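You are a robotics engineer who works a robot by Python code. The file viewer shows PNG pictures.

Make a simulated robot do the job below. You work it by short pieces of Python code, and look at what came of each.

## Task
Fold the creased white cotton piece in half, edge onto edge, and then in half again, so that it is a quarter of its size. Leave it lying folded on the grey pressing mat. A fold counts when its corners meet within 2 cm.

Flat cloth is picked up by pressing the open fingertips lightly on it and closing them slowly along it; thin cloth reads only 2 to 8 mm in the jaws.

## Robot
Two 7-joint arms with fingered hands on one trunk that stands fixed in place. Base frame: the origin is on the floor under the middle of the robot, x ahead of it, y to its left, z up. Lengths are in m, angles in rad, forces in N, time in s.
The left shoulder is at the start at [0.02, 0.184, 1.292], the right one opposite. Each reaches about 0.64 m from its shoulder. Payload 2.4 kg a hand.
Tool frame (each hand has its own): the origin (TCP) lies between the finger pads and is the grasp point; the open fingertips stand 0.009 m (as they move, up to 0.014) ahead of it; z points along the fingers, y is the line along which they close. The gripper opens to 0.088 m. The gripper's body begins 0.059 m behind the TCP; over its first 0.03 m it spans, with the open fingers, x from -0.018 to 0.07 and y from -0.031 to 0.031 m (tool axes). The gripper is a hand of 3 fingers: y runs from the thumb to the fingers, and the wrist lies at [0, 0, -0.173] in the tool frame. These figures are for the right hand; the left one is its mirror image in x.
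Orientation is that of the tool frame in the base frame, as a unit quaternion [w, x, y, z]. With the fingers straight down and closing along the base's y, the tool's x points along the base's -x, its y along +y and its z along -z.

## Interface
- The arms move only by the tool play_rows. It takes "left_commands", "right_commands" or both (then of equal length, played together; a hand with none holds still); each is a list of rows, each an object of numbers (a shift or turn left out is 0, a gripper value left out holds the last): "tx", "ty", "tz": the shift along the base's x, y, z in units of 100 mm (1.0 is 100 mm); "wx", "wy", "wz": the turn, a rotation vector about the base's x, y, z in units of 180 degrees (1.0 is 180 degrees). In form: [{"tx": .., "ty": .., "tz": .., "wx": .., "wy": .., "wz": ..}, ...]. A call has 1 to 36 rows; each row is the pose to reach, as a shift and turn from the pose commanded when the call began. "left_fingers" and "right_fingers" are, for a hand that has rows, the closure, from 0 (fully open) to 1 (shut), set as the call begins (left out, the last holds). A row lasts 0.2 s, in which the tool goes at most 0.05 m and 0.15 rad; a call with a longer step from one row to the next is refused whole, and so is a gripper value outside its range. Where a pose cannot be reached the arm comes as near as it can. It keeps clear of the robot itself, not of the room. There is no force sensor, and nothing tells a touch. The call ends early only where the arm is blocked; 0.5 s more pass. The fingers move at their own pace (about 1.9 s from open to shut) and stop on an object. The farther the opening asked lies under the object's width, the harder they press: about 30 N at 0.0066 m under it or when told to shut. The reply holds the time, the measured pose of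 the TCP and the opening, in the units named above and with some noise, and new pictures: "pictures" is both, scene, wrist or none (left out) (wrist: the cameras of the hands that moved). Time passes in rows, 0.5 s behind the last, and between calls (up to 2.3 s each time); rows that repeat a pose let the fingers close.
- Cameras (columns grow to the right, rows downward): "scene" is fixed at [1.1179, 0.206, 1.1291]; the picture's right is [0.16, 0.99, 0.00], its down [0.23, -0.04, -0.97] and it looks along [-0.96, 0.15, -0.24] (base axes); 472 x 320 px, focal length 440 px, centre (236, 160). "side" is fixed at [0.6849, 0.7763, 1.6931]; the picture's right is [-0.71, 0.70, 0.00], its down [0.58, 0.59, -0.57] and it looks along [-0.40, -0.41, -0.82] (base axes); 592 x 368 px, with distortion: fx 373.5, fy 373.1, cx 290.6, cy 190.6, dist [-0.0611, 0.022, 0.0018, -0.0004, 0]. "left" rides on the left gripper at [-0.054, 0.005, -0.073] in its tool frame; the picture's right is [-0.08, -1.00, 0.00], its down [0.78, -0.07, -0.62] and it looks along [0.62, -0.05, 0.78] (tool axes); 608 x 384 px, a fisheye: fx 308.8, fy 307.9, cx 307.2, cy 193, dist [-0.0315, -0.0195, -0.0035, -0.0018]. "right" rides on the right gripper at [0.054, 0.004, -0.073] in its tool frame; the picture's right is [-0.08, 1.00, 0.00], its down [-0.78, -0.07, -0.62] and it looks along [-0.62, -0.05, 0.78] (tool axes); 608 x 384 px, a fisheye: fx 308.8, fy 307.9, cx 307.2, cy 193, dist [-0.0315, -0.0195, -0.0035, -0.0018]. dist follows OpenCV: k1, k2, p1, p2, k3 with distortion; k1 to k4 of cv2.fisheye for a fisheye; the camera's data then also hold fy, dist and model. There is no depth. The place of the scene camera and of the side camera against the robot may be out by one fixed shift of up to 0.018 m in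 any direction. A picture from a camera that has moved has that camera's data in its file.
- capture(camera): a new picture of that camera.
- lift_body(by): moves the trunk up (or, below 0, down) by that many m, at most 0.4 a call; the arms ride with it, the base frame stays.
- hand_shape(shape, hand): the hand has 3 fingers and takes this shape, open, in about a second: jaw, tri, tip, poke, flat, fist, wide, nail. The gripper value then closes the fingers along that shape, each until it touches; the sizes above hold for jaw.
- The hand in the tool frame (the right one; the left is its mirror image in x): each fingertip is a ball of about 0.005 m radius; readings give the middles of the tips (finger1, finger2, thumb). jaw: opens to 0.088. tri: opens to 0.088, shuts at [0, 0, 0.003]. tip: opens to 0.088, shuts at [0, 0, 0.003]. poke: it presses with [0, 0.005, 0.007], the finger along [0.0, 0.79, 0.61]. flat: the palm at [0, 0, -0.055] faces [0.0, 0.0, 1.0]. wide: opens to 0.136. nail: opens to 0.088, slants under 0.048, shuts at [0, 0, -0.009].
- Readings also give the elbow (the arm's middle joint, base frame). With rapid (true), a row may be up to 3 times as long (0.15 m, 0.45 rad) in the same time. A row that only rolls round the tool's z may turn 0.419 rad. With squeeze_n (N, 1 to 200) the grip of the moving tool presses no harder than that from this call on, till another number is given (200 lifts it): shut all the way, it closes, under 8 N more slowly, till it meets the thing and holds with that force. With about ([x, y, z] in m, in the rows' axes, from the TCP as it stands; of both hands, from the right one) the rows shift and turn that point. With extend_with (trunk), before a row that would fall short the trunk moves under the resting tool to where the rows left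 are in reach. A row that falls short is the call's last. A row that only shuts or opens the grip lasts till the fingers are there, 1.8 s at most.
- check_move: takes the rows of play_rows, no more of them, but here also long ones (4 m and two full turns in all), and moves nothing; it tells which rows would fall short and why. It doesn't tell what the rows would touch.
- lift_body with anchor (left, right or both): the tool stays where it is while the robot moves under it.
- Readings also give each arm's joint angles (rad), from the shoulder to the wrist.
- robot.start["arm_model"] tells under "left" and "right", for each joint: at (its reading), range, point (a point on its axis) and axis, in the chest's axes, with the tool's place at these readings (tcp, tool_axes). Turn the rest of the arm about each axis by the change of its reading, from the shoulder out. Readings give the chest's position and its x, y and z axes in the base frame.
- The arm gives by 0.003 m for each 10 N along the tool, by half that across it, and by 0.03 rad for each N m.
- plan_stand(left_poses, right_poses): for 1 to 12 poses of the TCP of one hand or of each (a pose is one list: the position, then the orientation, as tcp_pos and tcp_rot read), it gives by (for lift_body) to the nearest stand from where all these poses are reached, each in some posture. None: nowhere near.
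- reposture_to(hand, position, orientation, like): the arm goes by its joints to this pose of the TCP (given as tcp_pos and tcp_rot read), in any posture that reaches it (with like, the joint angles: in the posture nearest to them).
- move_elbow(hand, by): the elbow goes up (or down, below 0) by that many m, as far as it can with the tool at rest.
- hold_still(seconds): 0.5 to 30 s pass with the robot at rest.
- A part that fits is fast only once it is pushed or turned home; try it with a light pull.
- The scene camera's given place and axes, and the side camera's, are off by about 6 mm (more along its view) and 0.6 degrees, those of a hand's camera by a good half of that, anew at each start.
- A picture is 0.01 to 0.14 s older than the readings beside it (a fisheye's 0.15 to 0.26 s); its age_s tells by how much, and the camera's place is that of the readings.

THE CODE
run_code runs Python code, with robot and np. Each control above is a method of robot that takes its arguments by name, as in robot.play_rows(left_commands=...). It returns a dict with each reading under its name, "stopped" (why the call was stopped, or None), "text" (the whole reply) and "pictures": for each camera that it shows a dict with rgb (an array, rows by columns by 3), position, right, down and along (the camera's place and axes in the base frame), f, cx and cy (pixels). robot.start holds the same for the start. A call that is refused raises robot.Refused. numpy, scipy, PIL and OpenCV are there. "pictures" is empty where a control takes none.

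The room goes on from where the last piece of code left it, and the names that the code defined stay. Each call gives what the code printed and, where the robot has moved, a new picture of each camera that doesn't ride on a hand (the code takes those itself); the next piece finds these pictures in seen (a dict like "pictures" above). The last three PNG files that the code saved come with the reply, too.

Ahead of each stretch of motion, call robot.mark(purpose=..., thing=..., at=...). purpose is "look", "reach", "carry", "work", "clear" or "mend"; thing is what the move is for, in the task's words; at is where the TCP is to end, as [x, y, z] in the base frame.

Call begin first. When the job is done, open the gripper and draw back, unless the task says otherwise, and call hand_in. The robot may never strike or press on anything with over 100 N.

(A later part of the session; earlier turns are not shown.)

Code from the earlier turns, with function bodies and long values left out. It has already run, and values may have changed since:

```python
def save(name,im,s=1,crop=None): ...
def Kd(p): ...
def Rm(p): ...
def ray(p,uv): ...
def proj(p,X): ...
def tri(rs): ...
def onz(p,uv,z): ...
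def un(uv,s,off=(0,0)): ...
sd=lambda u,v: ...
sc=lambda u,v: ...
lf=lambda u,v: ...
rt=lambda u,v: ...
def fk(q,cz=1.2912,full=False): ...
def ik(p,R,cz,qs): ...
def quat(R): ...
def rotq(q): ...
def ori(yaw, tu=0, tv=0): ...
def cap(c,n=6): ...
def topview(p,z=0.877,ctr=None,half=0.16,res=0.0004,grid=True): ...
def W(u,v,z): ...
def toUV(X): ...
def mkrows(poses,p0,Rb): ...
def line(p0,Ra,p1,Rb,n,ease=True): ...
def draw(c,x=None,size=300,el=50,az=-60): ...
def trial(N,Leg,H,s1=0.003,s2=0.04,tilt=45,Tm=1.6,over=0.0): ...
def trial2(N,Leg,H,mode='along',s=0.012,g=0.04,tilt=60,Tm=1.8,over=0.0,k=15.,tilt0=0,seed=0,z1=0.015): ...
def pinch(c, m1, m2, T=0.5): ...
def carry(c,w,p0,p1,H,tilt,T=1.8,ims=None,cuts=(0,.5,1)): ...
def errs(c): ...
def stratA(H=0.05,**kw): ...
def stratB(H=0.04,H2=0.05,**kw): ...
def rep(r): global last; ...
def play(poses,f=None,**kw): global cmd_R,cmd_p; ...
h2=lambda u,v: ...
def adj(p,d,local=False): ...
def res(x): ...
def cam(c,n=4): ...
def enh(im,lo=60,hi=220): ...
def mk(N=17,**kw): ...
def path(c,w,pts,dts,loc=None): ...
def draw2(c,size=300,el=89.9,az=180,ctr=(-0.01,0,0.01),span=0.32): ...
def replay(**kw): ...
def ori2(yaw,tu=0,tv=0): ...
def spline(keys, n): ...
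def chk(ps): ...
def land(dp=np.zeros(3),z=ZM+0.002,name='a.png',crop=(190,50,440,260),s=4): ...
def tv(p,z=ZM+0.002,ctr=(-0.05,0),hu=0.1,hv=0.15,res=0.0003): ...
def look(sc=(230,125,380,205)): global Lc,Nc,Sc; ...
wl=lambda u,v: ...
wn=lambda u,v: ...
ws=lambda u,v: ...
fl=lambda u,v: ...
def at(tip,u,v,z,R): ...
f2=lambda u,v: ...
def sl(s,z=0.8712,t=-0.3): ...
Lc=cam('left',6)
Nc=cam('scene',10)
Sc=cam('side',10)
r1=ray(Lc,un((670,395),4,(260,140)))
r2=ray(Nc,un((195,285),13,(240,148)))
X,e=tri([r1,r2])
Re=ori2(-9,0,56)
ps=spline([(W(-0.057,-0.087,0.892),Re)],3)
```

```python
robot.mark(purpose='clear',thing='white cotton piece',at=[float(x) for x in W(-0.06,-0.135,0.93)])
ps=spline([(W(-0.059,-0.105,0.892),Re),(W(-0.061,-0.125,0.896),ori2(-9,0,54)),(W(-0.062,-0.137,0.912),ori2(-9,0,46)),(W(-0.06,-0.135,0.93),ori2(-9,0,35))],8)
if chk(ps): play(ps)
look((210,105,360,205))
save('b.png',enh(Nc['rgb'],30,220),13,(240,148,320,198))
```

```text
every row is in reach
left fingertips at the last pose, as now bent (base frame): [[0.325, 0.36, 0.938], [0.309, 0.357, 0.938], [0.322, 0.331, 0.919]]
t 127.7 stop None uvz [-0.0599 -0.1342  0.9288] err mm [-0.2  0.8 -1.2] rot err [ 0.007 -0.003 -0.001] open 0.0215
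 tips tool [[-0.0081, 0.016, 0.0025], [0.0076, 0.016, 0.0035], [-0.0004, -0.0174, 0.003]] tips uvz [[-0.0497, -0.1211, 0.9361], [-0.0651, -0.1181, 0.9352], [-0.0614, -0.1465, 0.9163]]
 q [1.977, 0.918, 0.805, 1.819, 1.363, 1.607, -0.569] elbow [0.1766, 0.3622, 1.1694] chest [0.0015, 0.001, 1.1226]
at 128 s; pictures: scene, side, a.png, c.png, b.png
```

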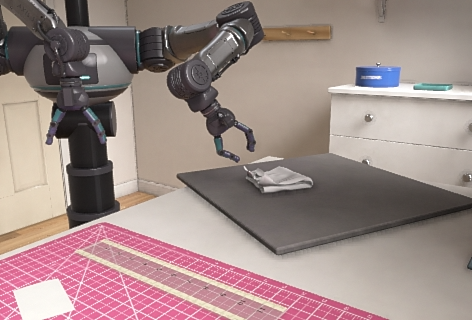

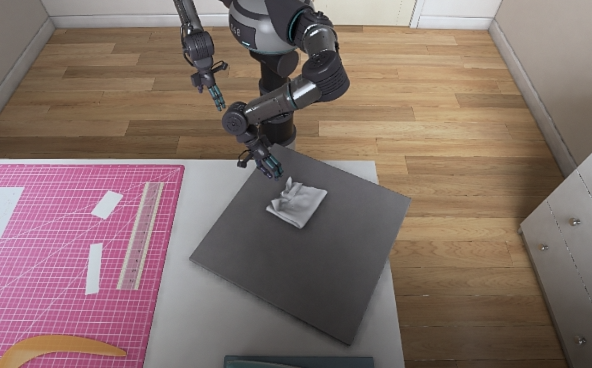

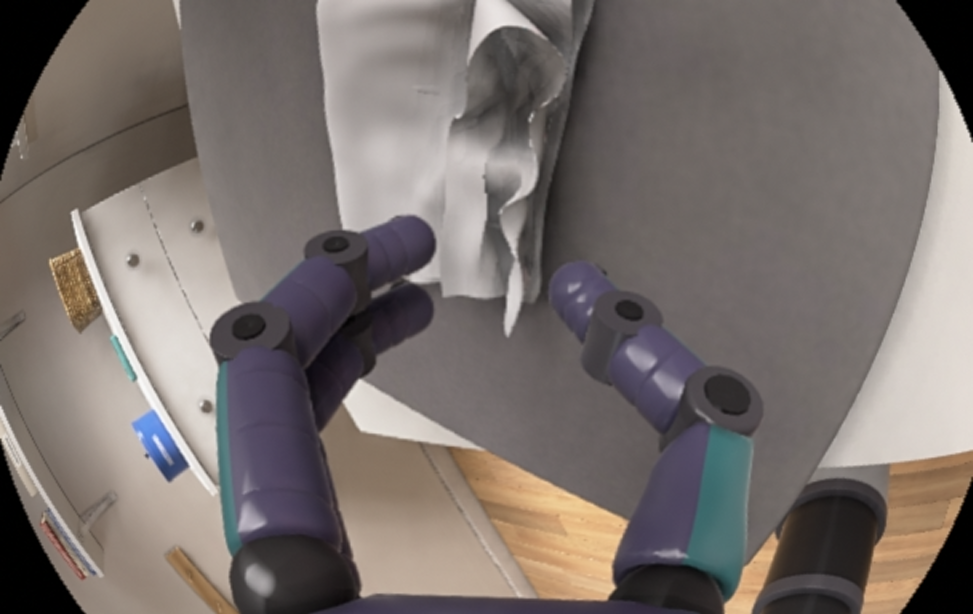

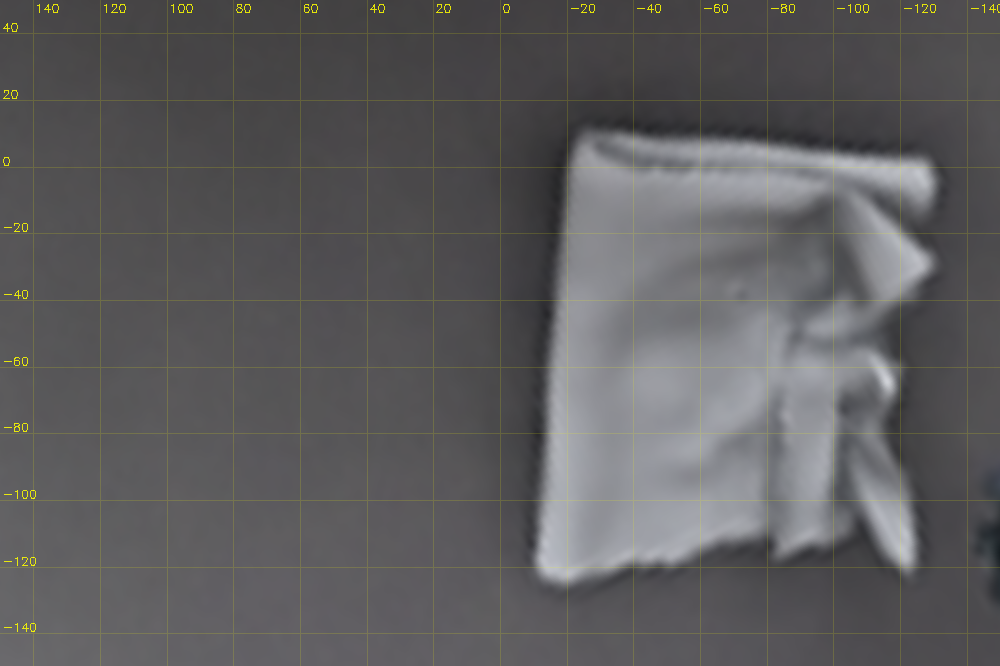

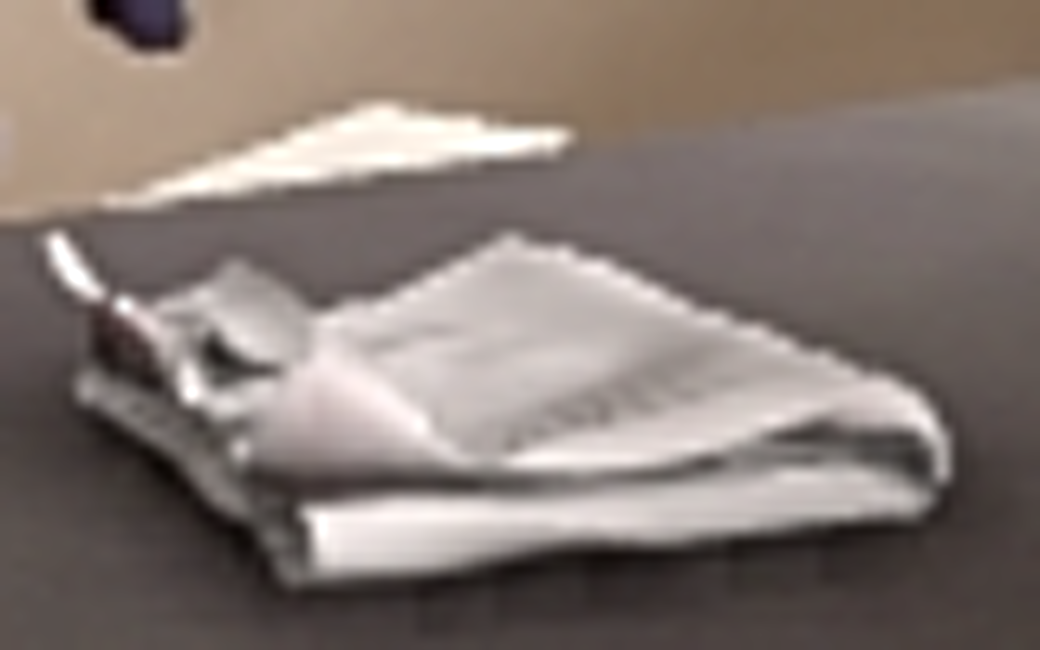

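```python
Lc=cam('left',8); Nc=cam('scene',12); Sc=cam('side',12)
save('a.png',enh(Lc['rgb'],50,220),5,(200,0,400,220))
save('b.png',enh(Nc['rgb'],30,220),13,(240,155,320,198))
save('c.png',enh(Sc['rgb'],30,200),13,(260,172,335,234))
```

```text
at 128 s; pictures: a.png, b.png, c.png
```

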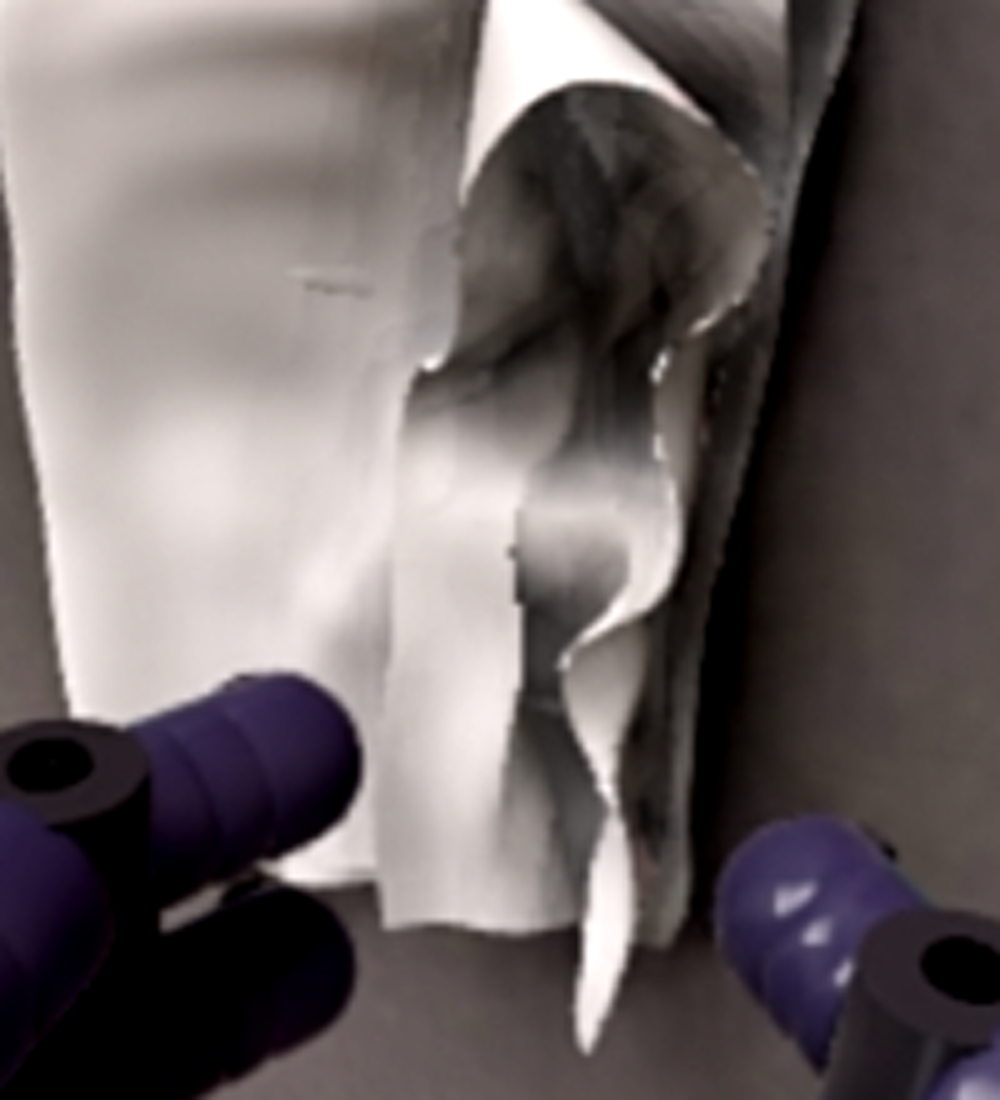

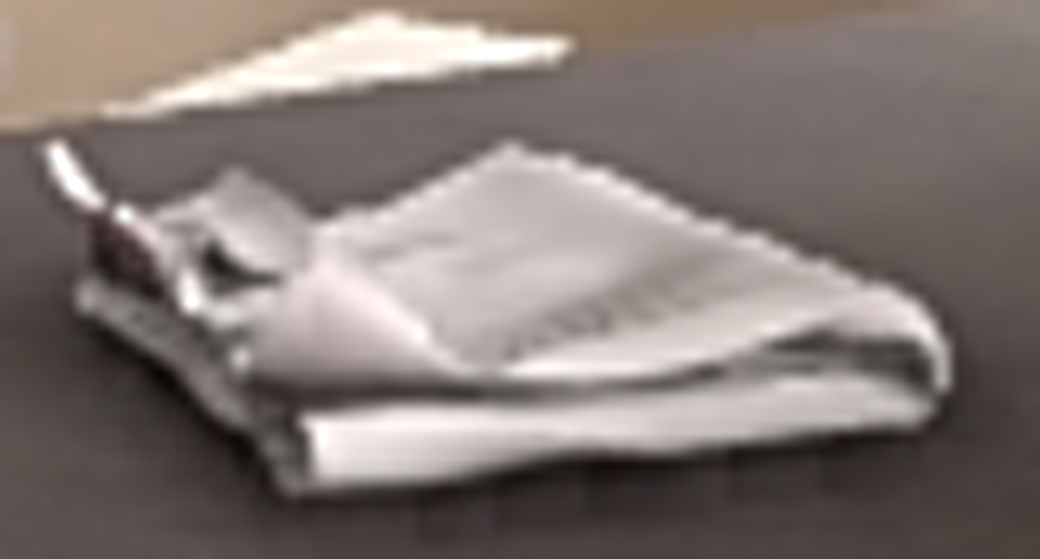

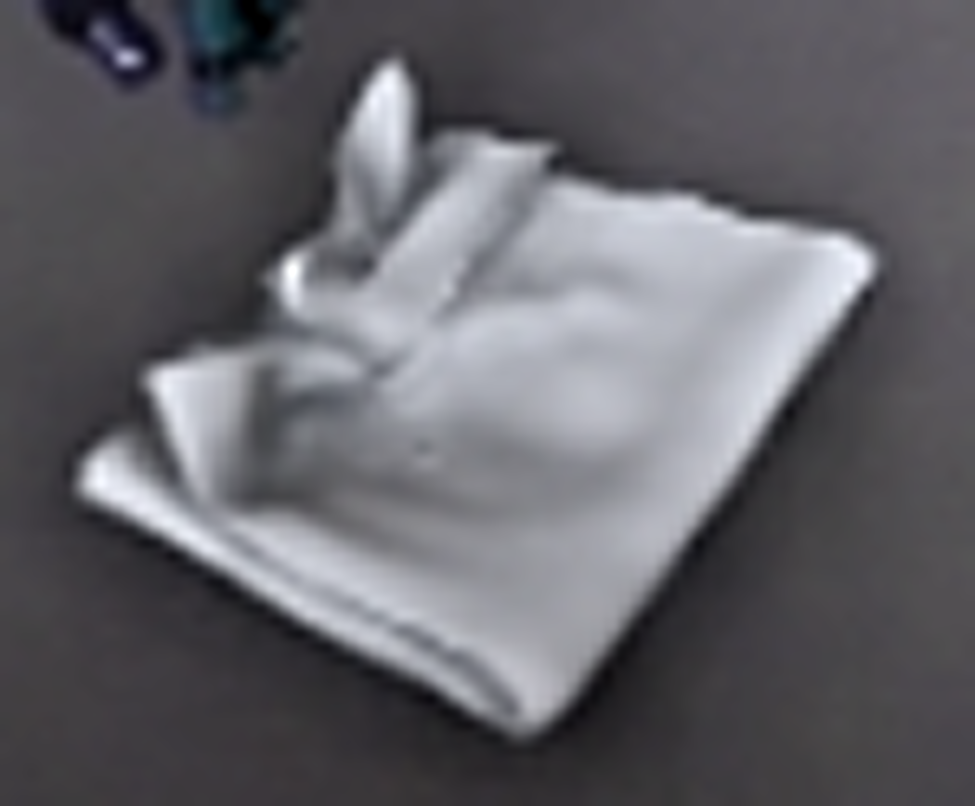

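```python
def L5(p): return ray(Lc,un(p,5,(200,0)))
def N13(p,o=(240,155)): return ray(Nc,un(p,13,o))
def S13(p): return ray(Sc,un(p,13,(260,172)))
for nm,rs in dict(B=[L5((385,925)),N13((235,172)),S13((556,145))],C=[L5((587,1052)),N13((52,143)),S13((395,58))],
    hemkink=[L5((425,370)),S13((380,372))],cone_top=[L5((590,82)),S13((145,378))],inner_bump=[L5((567,660)),N13((122,210))],
    A=[L5((672,945)),N13((78,300))],hemfold_near=[L5((540,932)),S13((450,135))]).items():
    X,e=tri(rs); print(nm,toUV(X),e)
# the outer layer's surface behind the hem
for nm,rs in dict(nearedge=[L5((275,868)),S13((700,200))],nearedge2=[L5((378,880)),S13((560,175))],mark=[L5((335,288)),S13((422,448))],foldnear=[N13((513,143)),S13((868,255))]).items():
    X,e=tri(rs); print(nm,toUV(X),e)
print(toUV(Lc['position']))
```

```text
B [-0.1059 -0.0769  0.8817] [0.0003, 0.0005, 0.0003]
C [-0.1032 -0.1121  0.8923] [0.0007, 0.0012, 0.0007]
hemkink [-0.0424 -0.0846  0.8771] [0.0008, 0.0008]
cone_top [-0.0118 -0.118   0.8952] [0.0013, 0.0013]
inner_bump [-0.0627 -0.1162  0.8931] [0.0039, 0.0039]
A [-0.1099 -0.1037  0.8627] [0.0007, 0.0007]
hemfold_near [-0.1003 -0.0982  0.8799] [0.0007, 0.0007]
nearedge [-0.1132 -0.0478  0.8711] [0.0009, 0.0009]
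nearedge2 [-0.1021 -0.0741  0.8787] [0.0003, 0.0003]
mark [-0.0339 -0.07    0.8728] [0.0002, 0.0002]
foldnear [-0.1184 -0.0132  0.8737] [0.0026, 0.0026]
[-0.0131 -0.1817  0.9942]
at 128 s; pictures: none, as the robot has not moved
```

```python
FI=np.array([0.0,0.0295,0.0038])   # mid of the two fingertips at closure 0.45
Rs=ori2(-7,0,-28)
robot.mark(purpose='work',thing='white cotton piece',at=[float(x) for x in at(FI,-0.072,-0.112,0.876,Rs)[0]])
k1=(W(-0.066,-0.105,0.932),ori2(-8,0,0))
k2=at(FI,-0.070,-0.058,0.896,Rs)
ps=spline([k1,k2],11)
if chk(ps): play(ps,f=0.45)
look((210,105,360,205))
save('b.png',enh(Nc['rgb'],30,220),13,(240,148,320,198))
save('a.png',enh(Lc['rgb'],50,220),3,(100,20,460,320))
```

```text
every row is in reach
left fingertips at the last pose, as now bent (base frame): [[0.297, 0.404, 0.903], [0.281, 0.401, 0.903], [0.294, 0.374, 0.919]]
t 130.3 stop None uvz [-0.0732 -0.081   0.9128] err mm [-0.6  1.  -0.4] rot err [-0.001  0.003 -0.003] open 0.0481
 tips tool [[-0.0083, 0.0295, 0.0029], [0.0079, 0.0289, 0.0028], [0.0, -0.0302, 0.0027]] tips uvz [[-0.0619, -0.0575, 0.8964], [-0.0781, -0.056, 0.8968], [-0.0767, -0.1087, 0.9246]]
 q [1.972, 1.466, 0.881, 1.379, 2.176, 1.295, -1.642] elbow [0.0688, 0.417, 1.124] chest [0.0014, 0.0011, 1.1226]
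at 130 s; pictures: scene, side, c.png, b.png, a.png
```

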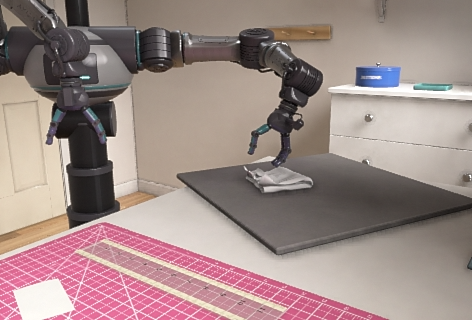

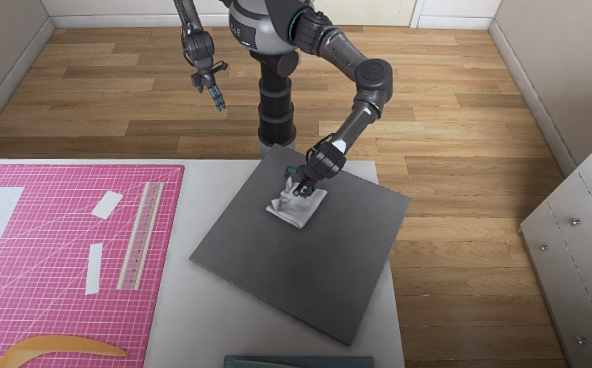

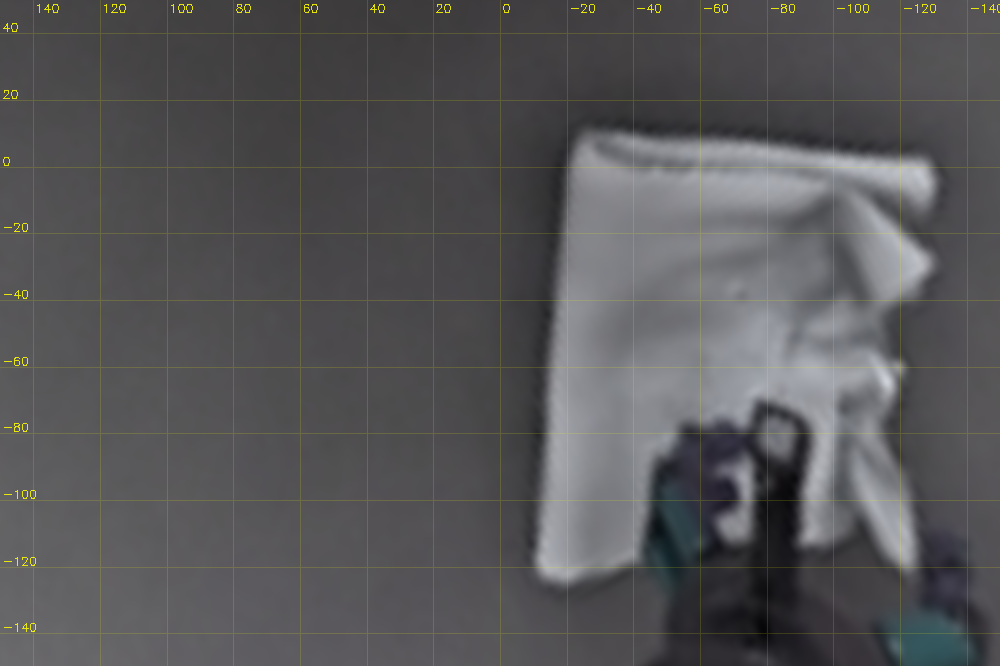

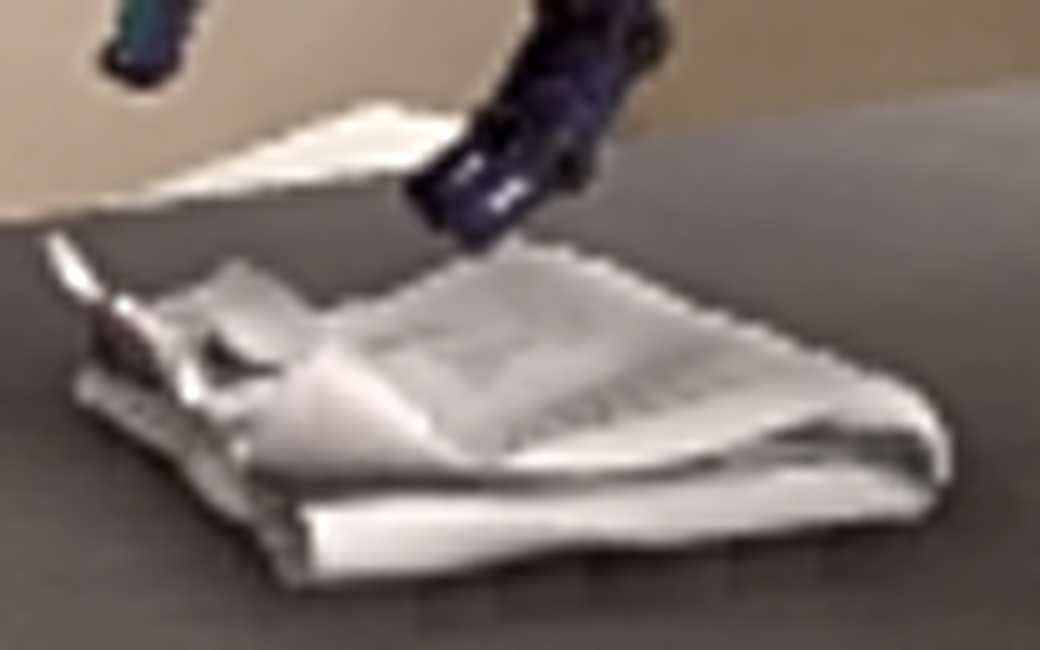

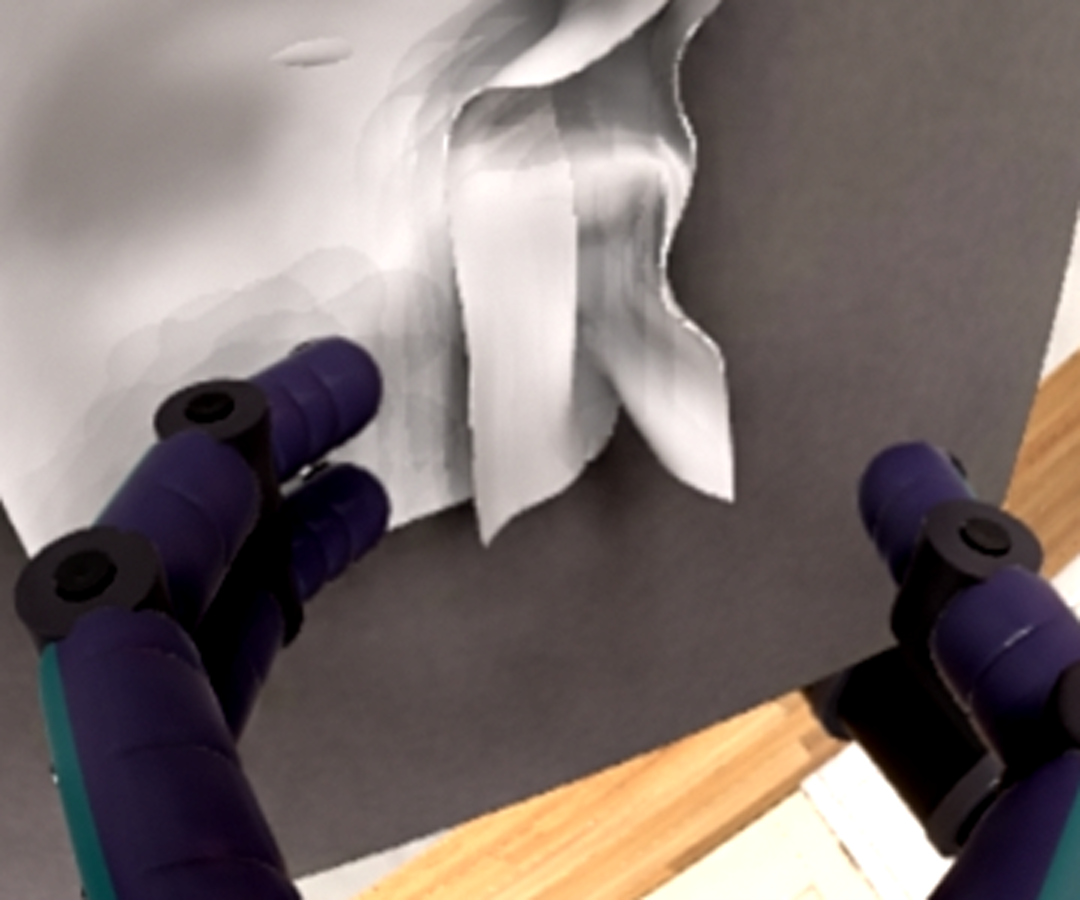

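```python
FI=np.array([0.0,0.0292,0.0029])
pts=[(-0.072,-0.064,0.885),(-0.073,-0.069,0.8775),(-0.0735,-0.075,0.8762),(-0.074,-0.081,0.8768),(-0.0745,-0.087,0.879),(-0.075,-0.092,0.882)]
play([at(FI,*p,Rs) for p in pts])
def lk():
    look((210,105,360,205))
    save('b.png',enh(Nc['rgb'],30,220),13,(240,148,320,198))
    save('a.png',enh(Lc['rgb'],50,220),2.6,(100,0,500,320))
lk()
```

```text
t 131.7 stop None uvz [-0.0783 -0.1157  0.8988] err mm [-0.5  0.4  0.5] rot err [ 0.001  0.003 -0.001] open 0.0481
 tips tool [[-0.0083, 0.0295, 0.0029], [0.0079, 0.0289, 0.0028], [0.0, -0.0302, 0.0027]] tips uvz [[-0.0671, -0.0921, 0.8824], [-0.0832, -0.0906, 0.8828], [-0.0817, -0.1434, 0.9105]]
 q [1.946, 1.447, 0.853, 1.522, 2.155, 1.164, -1.531] elbow [0.0726, 0.4182, 1.1235] chest [0.0014, 0.001, 1.1226]
at 132 s; pictures: scene, side, c.png, b.png, a.png
```

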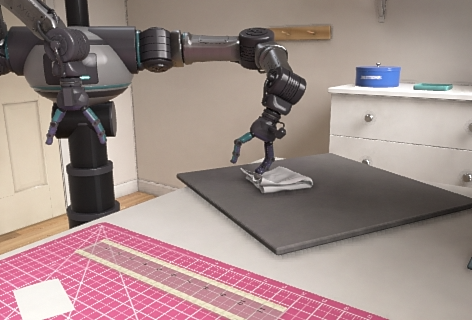

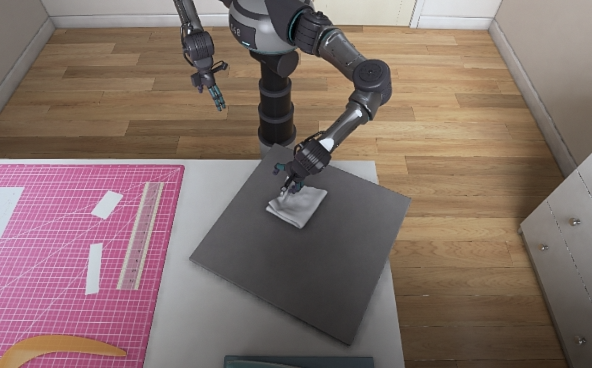

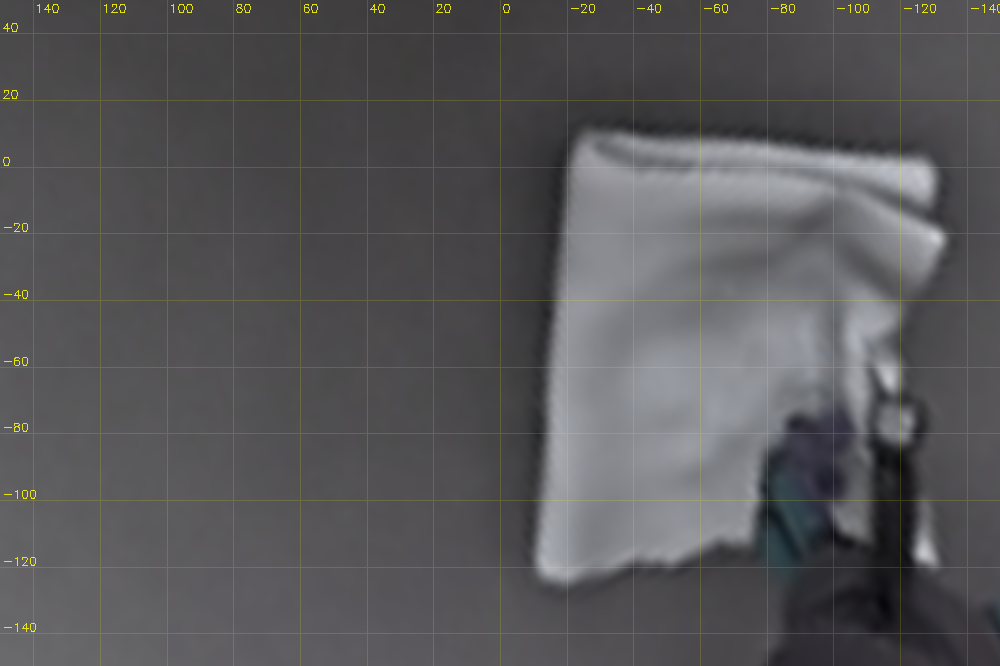

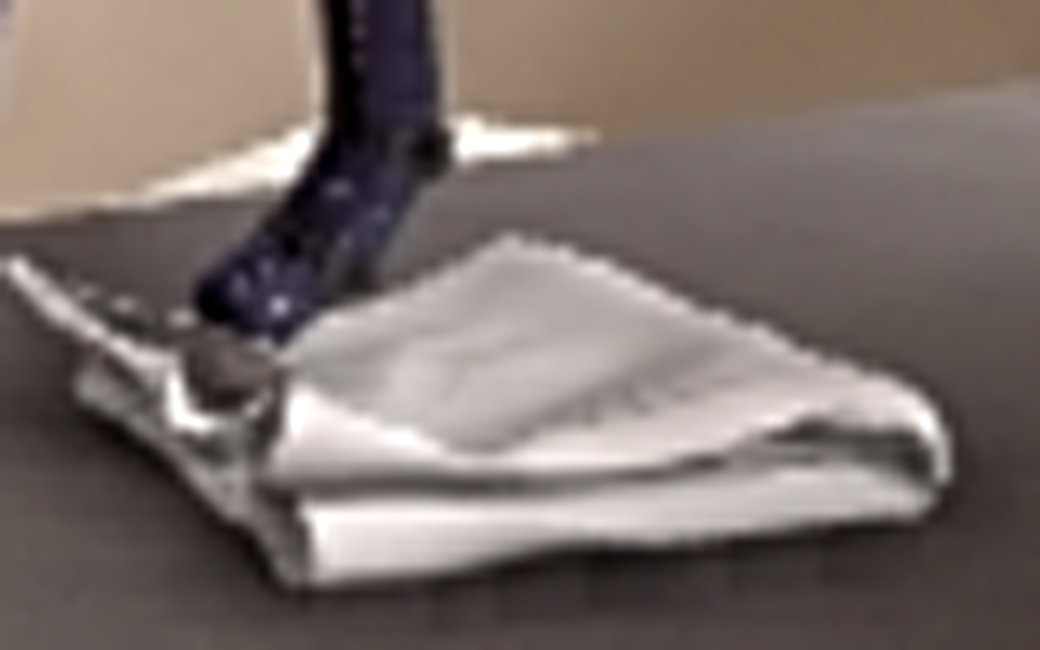

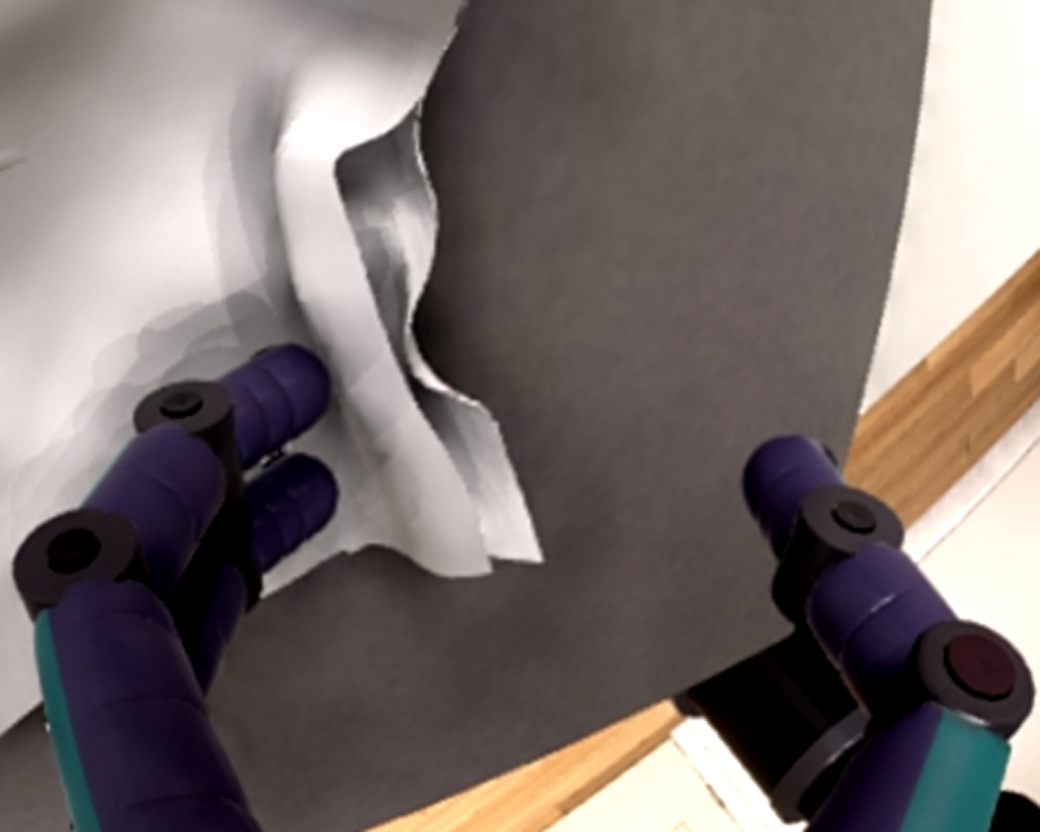

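```python
Lc=cam('left',8); Nc=cam('scene',12); Sc=cam('side',12)
save('b.png',enh(Nc['rgb'],30,220),13,(235,155,315,198))
save('c.png',enh(Sc['rgb'],30,200),13,(260,172,335,234))
def L26(p): return ray(Lc,un(p,2.6,(100,0)))
for nm,rs in dict(B=[L26((492,572)),N13((85,290),(240,148))],C=[L26((543,561)),N13((5,260),(240,148))],kink=[L26((335,160)),N13((275,352),(240,148))]).items():
    X,e=tri(rs); print(nm,toUV(X),e)
```

```text
B [-0.0999 -0.1101  0.8866] [0.0045, 0.0045]
C [-0.1034 -0.1198  0.8891] [0.0009, 0.0009]
kink [-0.0438 -0.1024  0.8854] [0.0019, 0.0019]
at 132 s; pictures: b.png, c.png
```

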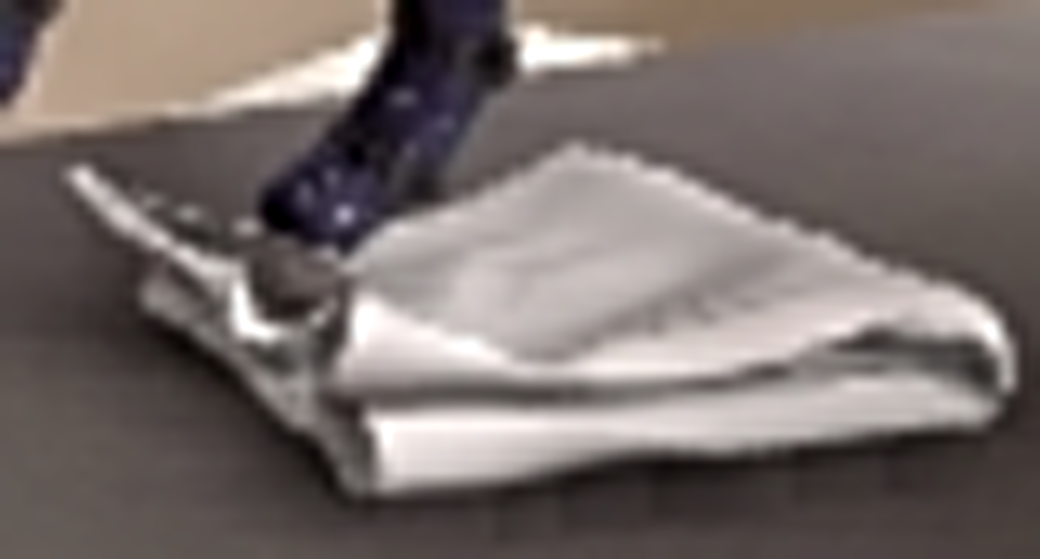

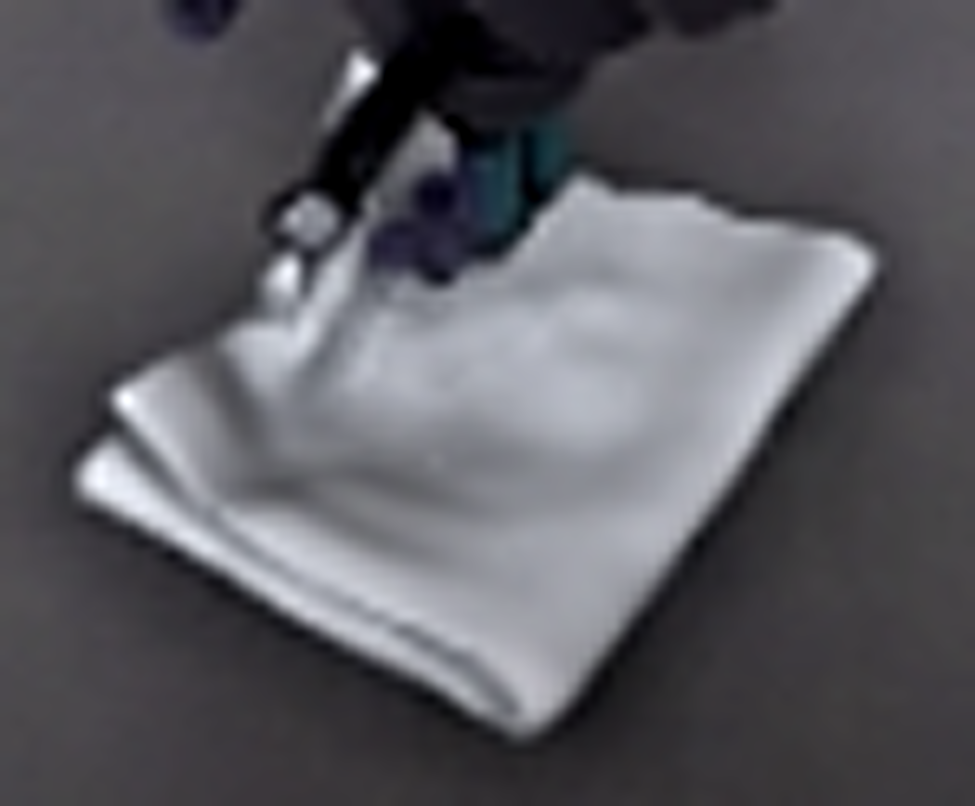

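```python
T78=np.array([0,-0.0157,0.003])
robot.mark(purpose='mend',thing='white cotton piece',at=[float(x) for x in W(-0.083,-0.104,0.885)])
Rp=ori2(-7,0,45)
keys=[(W(-0.079,-0.115,0.906),ori2(-7,0,-20)),at(T78,-0.083,-0.133,0.898,ori2(-7,0,2)),at(T78,-0.084,-0.132,0.883,ori2(-7,0,26)),at(T78,-0.084,-0.126,0.8765,ori2(-7,0,42)),at(T78,-0.083,-0.113,0.876,Rp)]
ps=spline(keys,15)
for p,R in ps: print(toUV(p+R@T78),toUV(p+R@np.array([0,0.015,0.003])))
if chk(ps): play(ps,f=0.78)
lk()
```

```text
[-0.0803 -0.131   0.9064] [-0.0769 -0.1033  0.8935]
[-0.0808 -0.1307  0.9086] [-0.0773 -0.1022  0.8977]
[-0.0813 -0.1309  0.9074] [-0.0777 -0.1016  0.8987]
[-0.0818 -0.1314  0.9052] [-0.0781 -0.1016  0.8991]
[-0.0823 -0.1322  0.9024] [-0.0786 -0.1019  0.8992]
[-0.0828 -0.1329  0.8993] [-0.0791 -0.1024  0.8991]
[-0.0832 -0.1331  0.896 ] [-0.0795 -0.1028  0.8989]
[-0.0835 -0.1332  0.8921] [-0.0798 -0.1033  0.8982]
[-0.0838 -0.133   0.8881] [-0.0802 -0.1039  0.8972]
[-0.0839 -0.1325  0.8845] [-0.0805 -0.1044  0.8966]
[-0.084  -0.1315  0.8818] [-0.0807 -0.1047  0.8964]
[-0.084  -0.1301  0.8794] [-0.0809 -0.1047  0.8963]
[-0.084  -0.1283  0.8776] [-0.081  -0.1043  0.8964]
[-0.084  -0.1262  0.8765] [-0.0812 -0.1034  0.897 ]
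[-0.083 -0.113  0.876] [-0.0804 -0.0915  0.8977]
every row is in reach
left fingertips at the last pose, as now bent (base frame): [[0.293, 0.39, 0.908], [0.277, 0.387, 0.908], [0.293, 0.347, 0.866]]
t 135.2 stop None uvz [-0.0805 -0.1026  0.8895] err mm [0.8 1.9 0.3] rot err [-0.005  0.001  0.001] open 0.019
 tips tool [[-0.0078, 0.0146, 0.0028], [0.0079, 0.0152, 0.0026], [0.0006, -0.0146, 0.0031]] tips uvz [[-0.0713, -0.0912, 0.8978], [-0.0868, -0.0891, 0.8984], [-0.0822, -0.1106, 0.877]]
 q [1.861, 0.906, 0.698, 1.857, 1.223, 1.621, -0.398] elbow [0.1815, 0.3618, 1.1504] chest [0.0014, 0.0011, 1.1224]
at 135 s; pictures: scene, side, c.png, b.png, a.png
```

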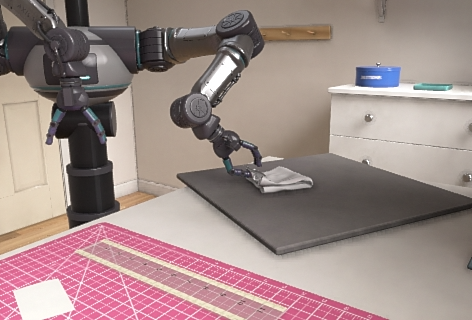

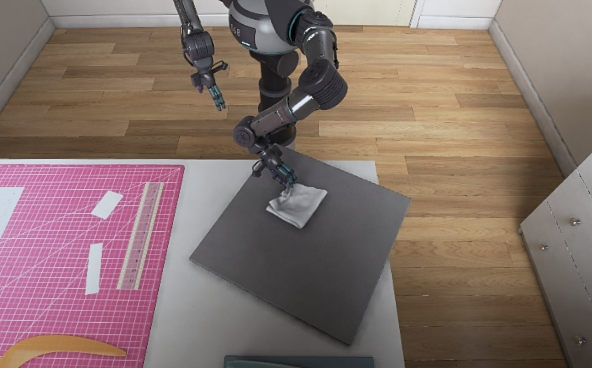

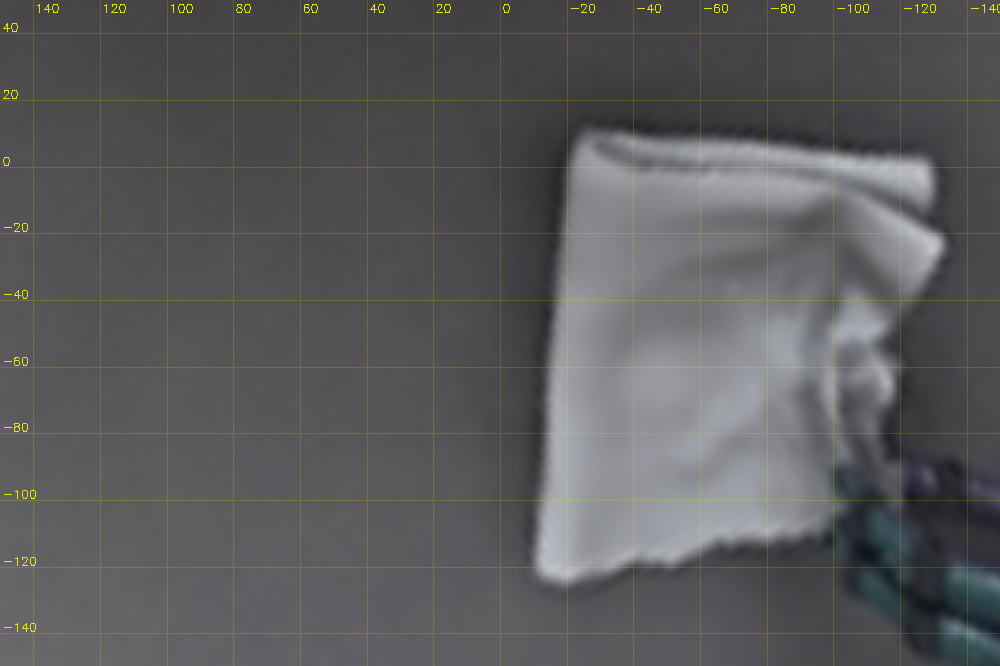

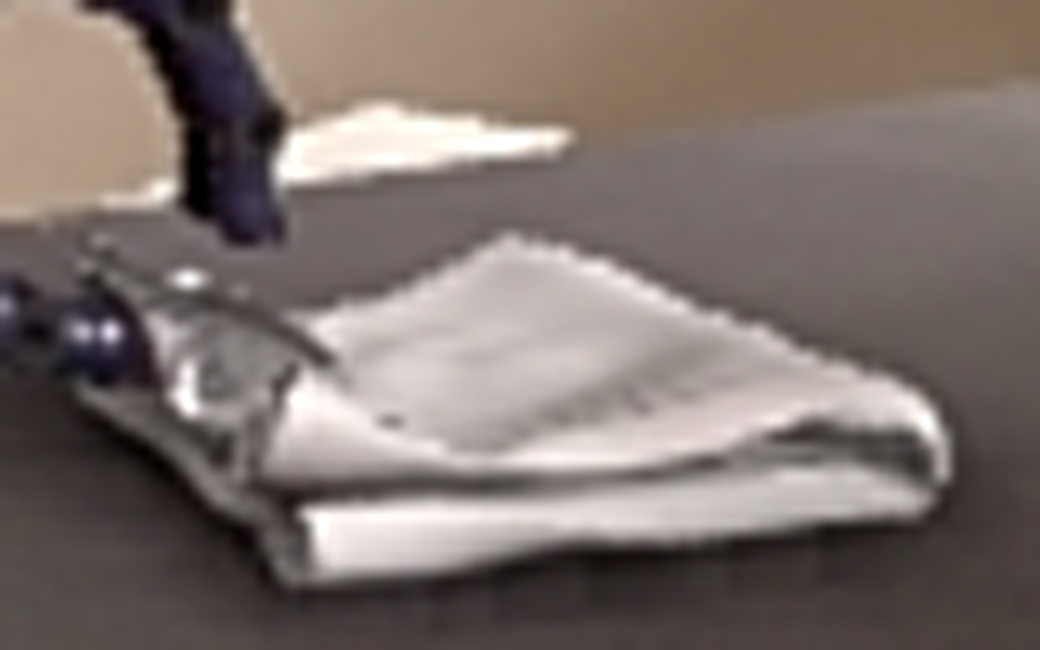

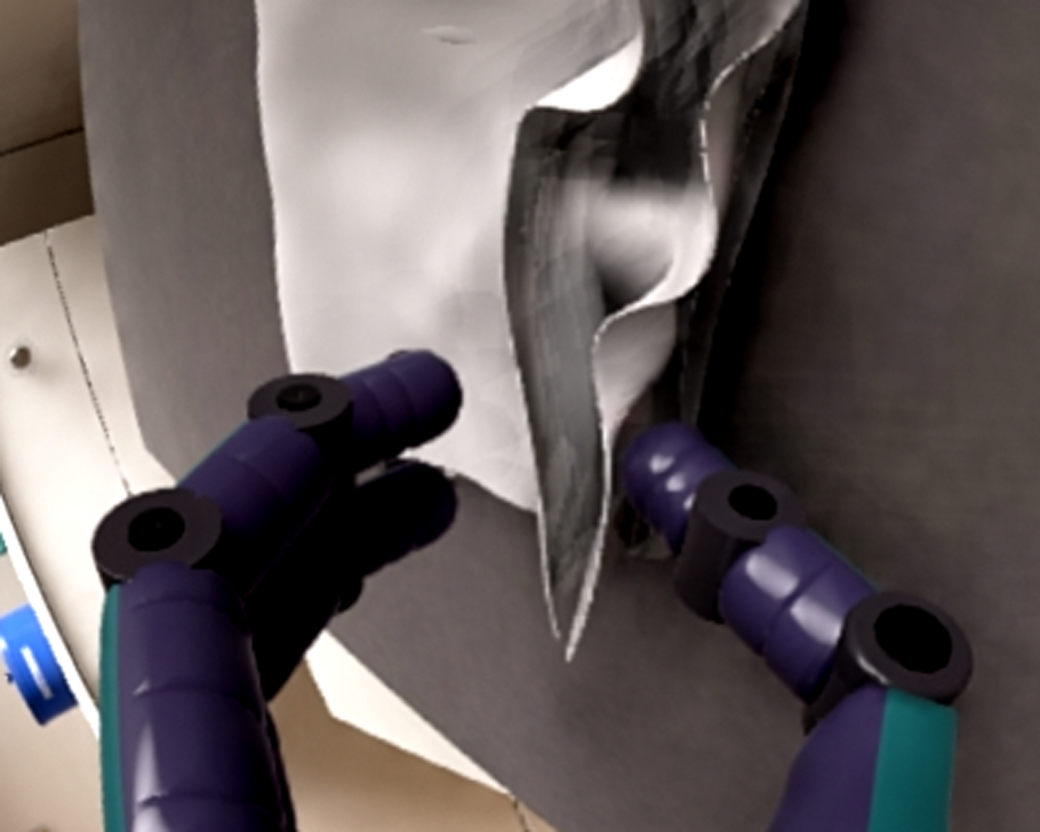

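```python
Lc=cam('left',8); Nc=cam('scene',12); Sc=cam('side',12)
save('b.png',enh(Nc['rgb'],30,220),22,(238,158,280,190))
save('c.png',enh(Sc['rgb'],30,200),13,(260,172,335,234))
p=np.array(last['left_tcp_pos']); R=rotq(last['left_tcp_rot'])
for px in [(525,110),(505,230),(515,350),(535,480),(558,637),(570,660),(605,480),(597,340)]:
    o,d=L26(px); print(px)
    for z in (0.895,0.89,0.885,0.88):
        X=o+d*(z-o[2])/d[2]; print('   ',toUV(X),'tool',(R.T@(X-p)).round(4),((proj(Nc,X)-[238,158]+.5)*22).round(),((proj(Sc,X)-[260,172]+.5)*13).round())
```

```text
(525, 110)
    [-0.0417 -0.1056  0.895 ] tool [-0.0389  0.0051 -0.0028] [[511. 290.]] [[281. 287.]]
    [-0.0423 -0.1005  0.89  ] tool [-0.0377  0.0051  0.0042] [[558. 335.]] [[306. 308.]]
    [-0.043  -0.0954  0.885 ] tool [-0.0364  0.0051  0.0113] [[604. 380.]] [[331. 330.]]
    [-0.0436 -0.0903  0.88  ] tool [-0.0352  0.0052  0.0184] [[650. 425.]] [[355. 351.]]
(505, 230)
    [-0.0537 -0.1029  0.895 ] tool [-0.0266  0.006  -0.0019] [[471. 254.]] [[322. 247.]]
    [-0.0556 -0.0975  0.89  ] tool [-0.0242  0.0061  0.0053] [[513. 295.]] [[351. 265.]]
    [-0.0574 -0.0921  0.885 ] tool [-0.0217  0.0062  0.0124] [[555. 336.]] [[380. 283.]]
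    [-0.0592 -0.0867  0.88  ] tool [-0.0193  0.0063  0.0196] [[596. 376.]] [[408. 301.]]
(515, 350)
    [-0.066  -0.1041  0.895 ] tool [-0.0146  0.0041 -0.0038] [[392. 223.]] [[346. 200.]]
    [-0.0691 -0.0988  0.89  ] tool [-0.0109  0.004   0.0032] [[426. 261.]] [[377. 213.]]
    [-0.0721 -0.0936  0.885 ] tool [-0.0073  0.0039  0.0102] [[460. 299.]] [[408. 227.]]
    [-0.0751 -0.0883  0.88  ] tool [-0.0037  0.0038  0.0172] [[494. 336.]] [[438. 240.]]
(535, 480)
    [-0.0802 -0.1069  0.895 ] tool [-0.0008  0.0008 -0.0069] [[289. 191.]] [[367. 143.]]
    [-0.0846 -0.1019  0.89  ] tool [ 0.0041  0.0005 -0.0002] [[314. 226.]] [[400. 152.]]
    [-0.089  -0.0969  0.885 ] tool [0.0091 0.0001 0.0064] [[338. 260.]] [[432. 160.]]
    [-0.0935 -0.0919  0.88  ] tool [ 0.0141 -0.0003  0.0131] [[362. 294.]] [[464. 168.]]
(558, 637)
    [-0.1006 -0.1107  0.895 ] tool [ 0.0189 -0.0036 -0.0113] [[148. 146.]] [[398.  64.]]
    [-0.107  -0.1061  0.89  ] tool [ 0.0258 -0.0045 -0.005 ] [[160. 177.]] [[433.  65.]]
    [-0.1134 -0.1015  0.885 ] tool [ 0.0327 -0.0053  0.0012] [[172. 206.]] [[467.  66.]]
    [-0.1198 -0.0969  0.88  ] tool [ 0.0396 -0.0061  0.0075] [[183. 235.]] [[501.  67.]]
(570, 660)
    [-0.103  -0.1128  0.895 ] tool [ 0.0211 -0.0053 -0.0129] [[116. 143.]] [[395.  52.]]
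    [-0.1097 -0.1083  0.89  ] tool [ 0.0282 -0.0063 -0.0068] [[125. 173.]] [[429.  52.]]
    [-0.1163 -0.1039  0.885 ] tool [ 0.0353 -0.0073 -0.0007] [[134. 202.]] [[463.  51.]]
    [-0.123  -0.0995  0.88  ] tool [ 0.0425 -0.0082  0.0053] [[143. 231.]] [[497.  51.]]
(605, 480)
    [-0.076  -0.1165  0.895 ] tool [-0.0062 -0.0055 -0.0133] [[218. 216.]] [[315. 141.]]
    [-0.08   -0.1124  0.89  ] tool [-0.0017 -0.0065 -0.0072] [[237. 253.]] [[343. 148.]]
    [-0.084  -0.1083  0.885 ] tool [ 0.0027 -0.0076 -0.0011] [[255. 289.]] [[370. 156.]]
    [-0.088  -0.1043  0.88  ] tool [ 0.0072 -0.0086  0.0049] [[274. 325.]] [[397. 164.]]
(597, 340)
    [-0.0619 -0.1148  0.895 ] tool [-0.02   -0.0031 -0.0109] [[310. 250.]] [[289. 195.]]
    [-0.0645 -0.1105  0.89  ] tool [-0.0169 -0.0039 -0.0046] [[337. 290.]] [[315. 208.]]
    [-0.0671 -0.1063  0.885 ] tool [-0.0138 -0.0046  0.0017] [[364. 331.]] [[340. 220.]]
    [-0.0698 -0.1021  0.88  ] tool [-0.0107 -0.0054  0.008 ] [[391. 371.]] [[365. 233.]]
at 135 s; pictures: b.png, c.png
```

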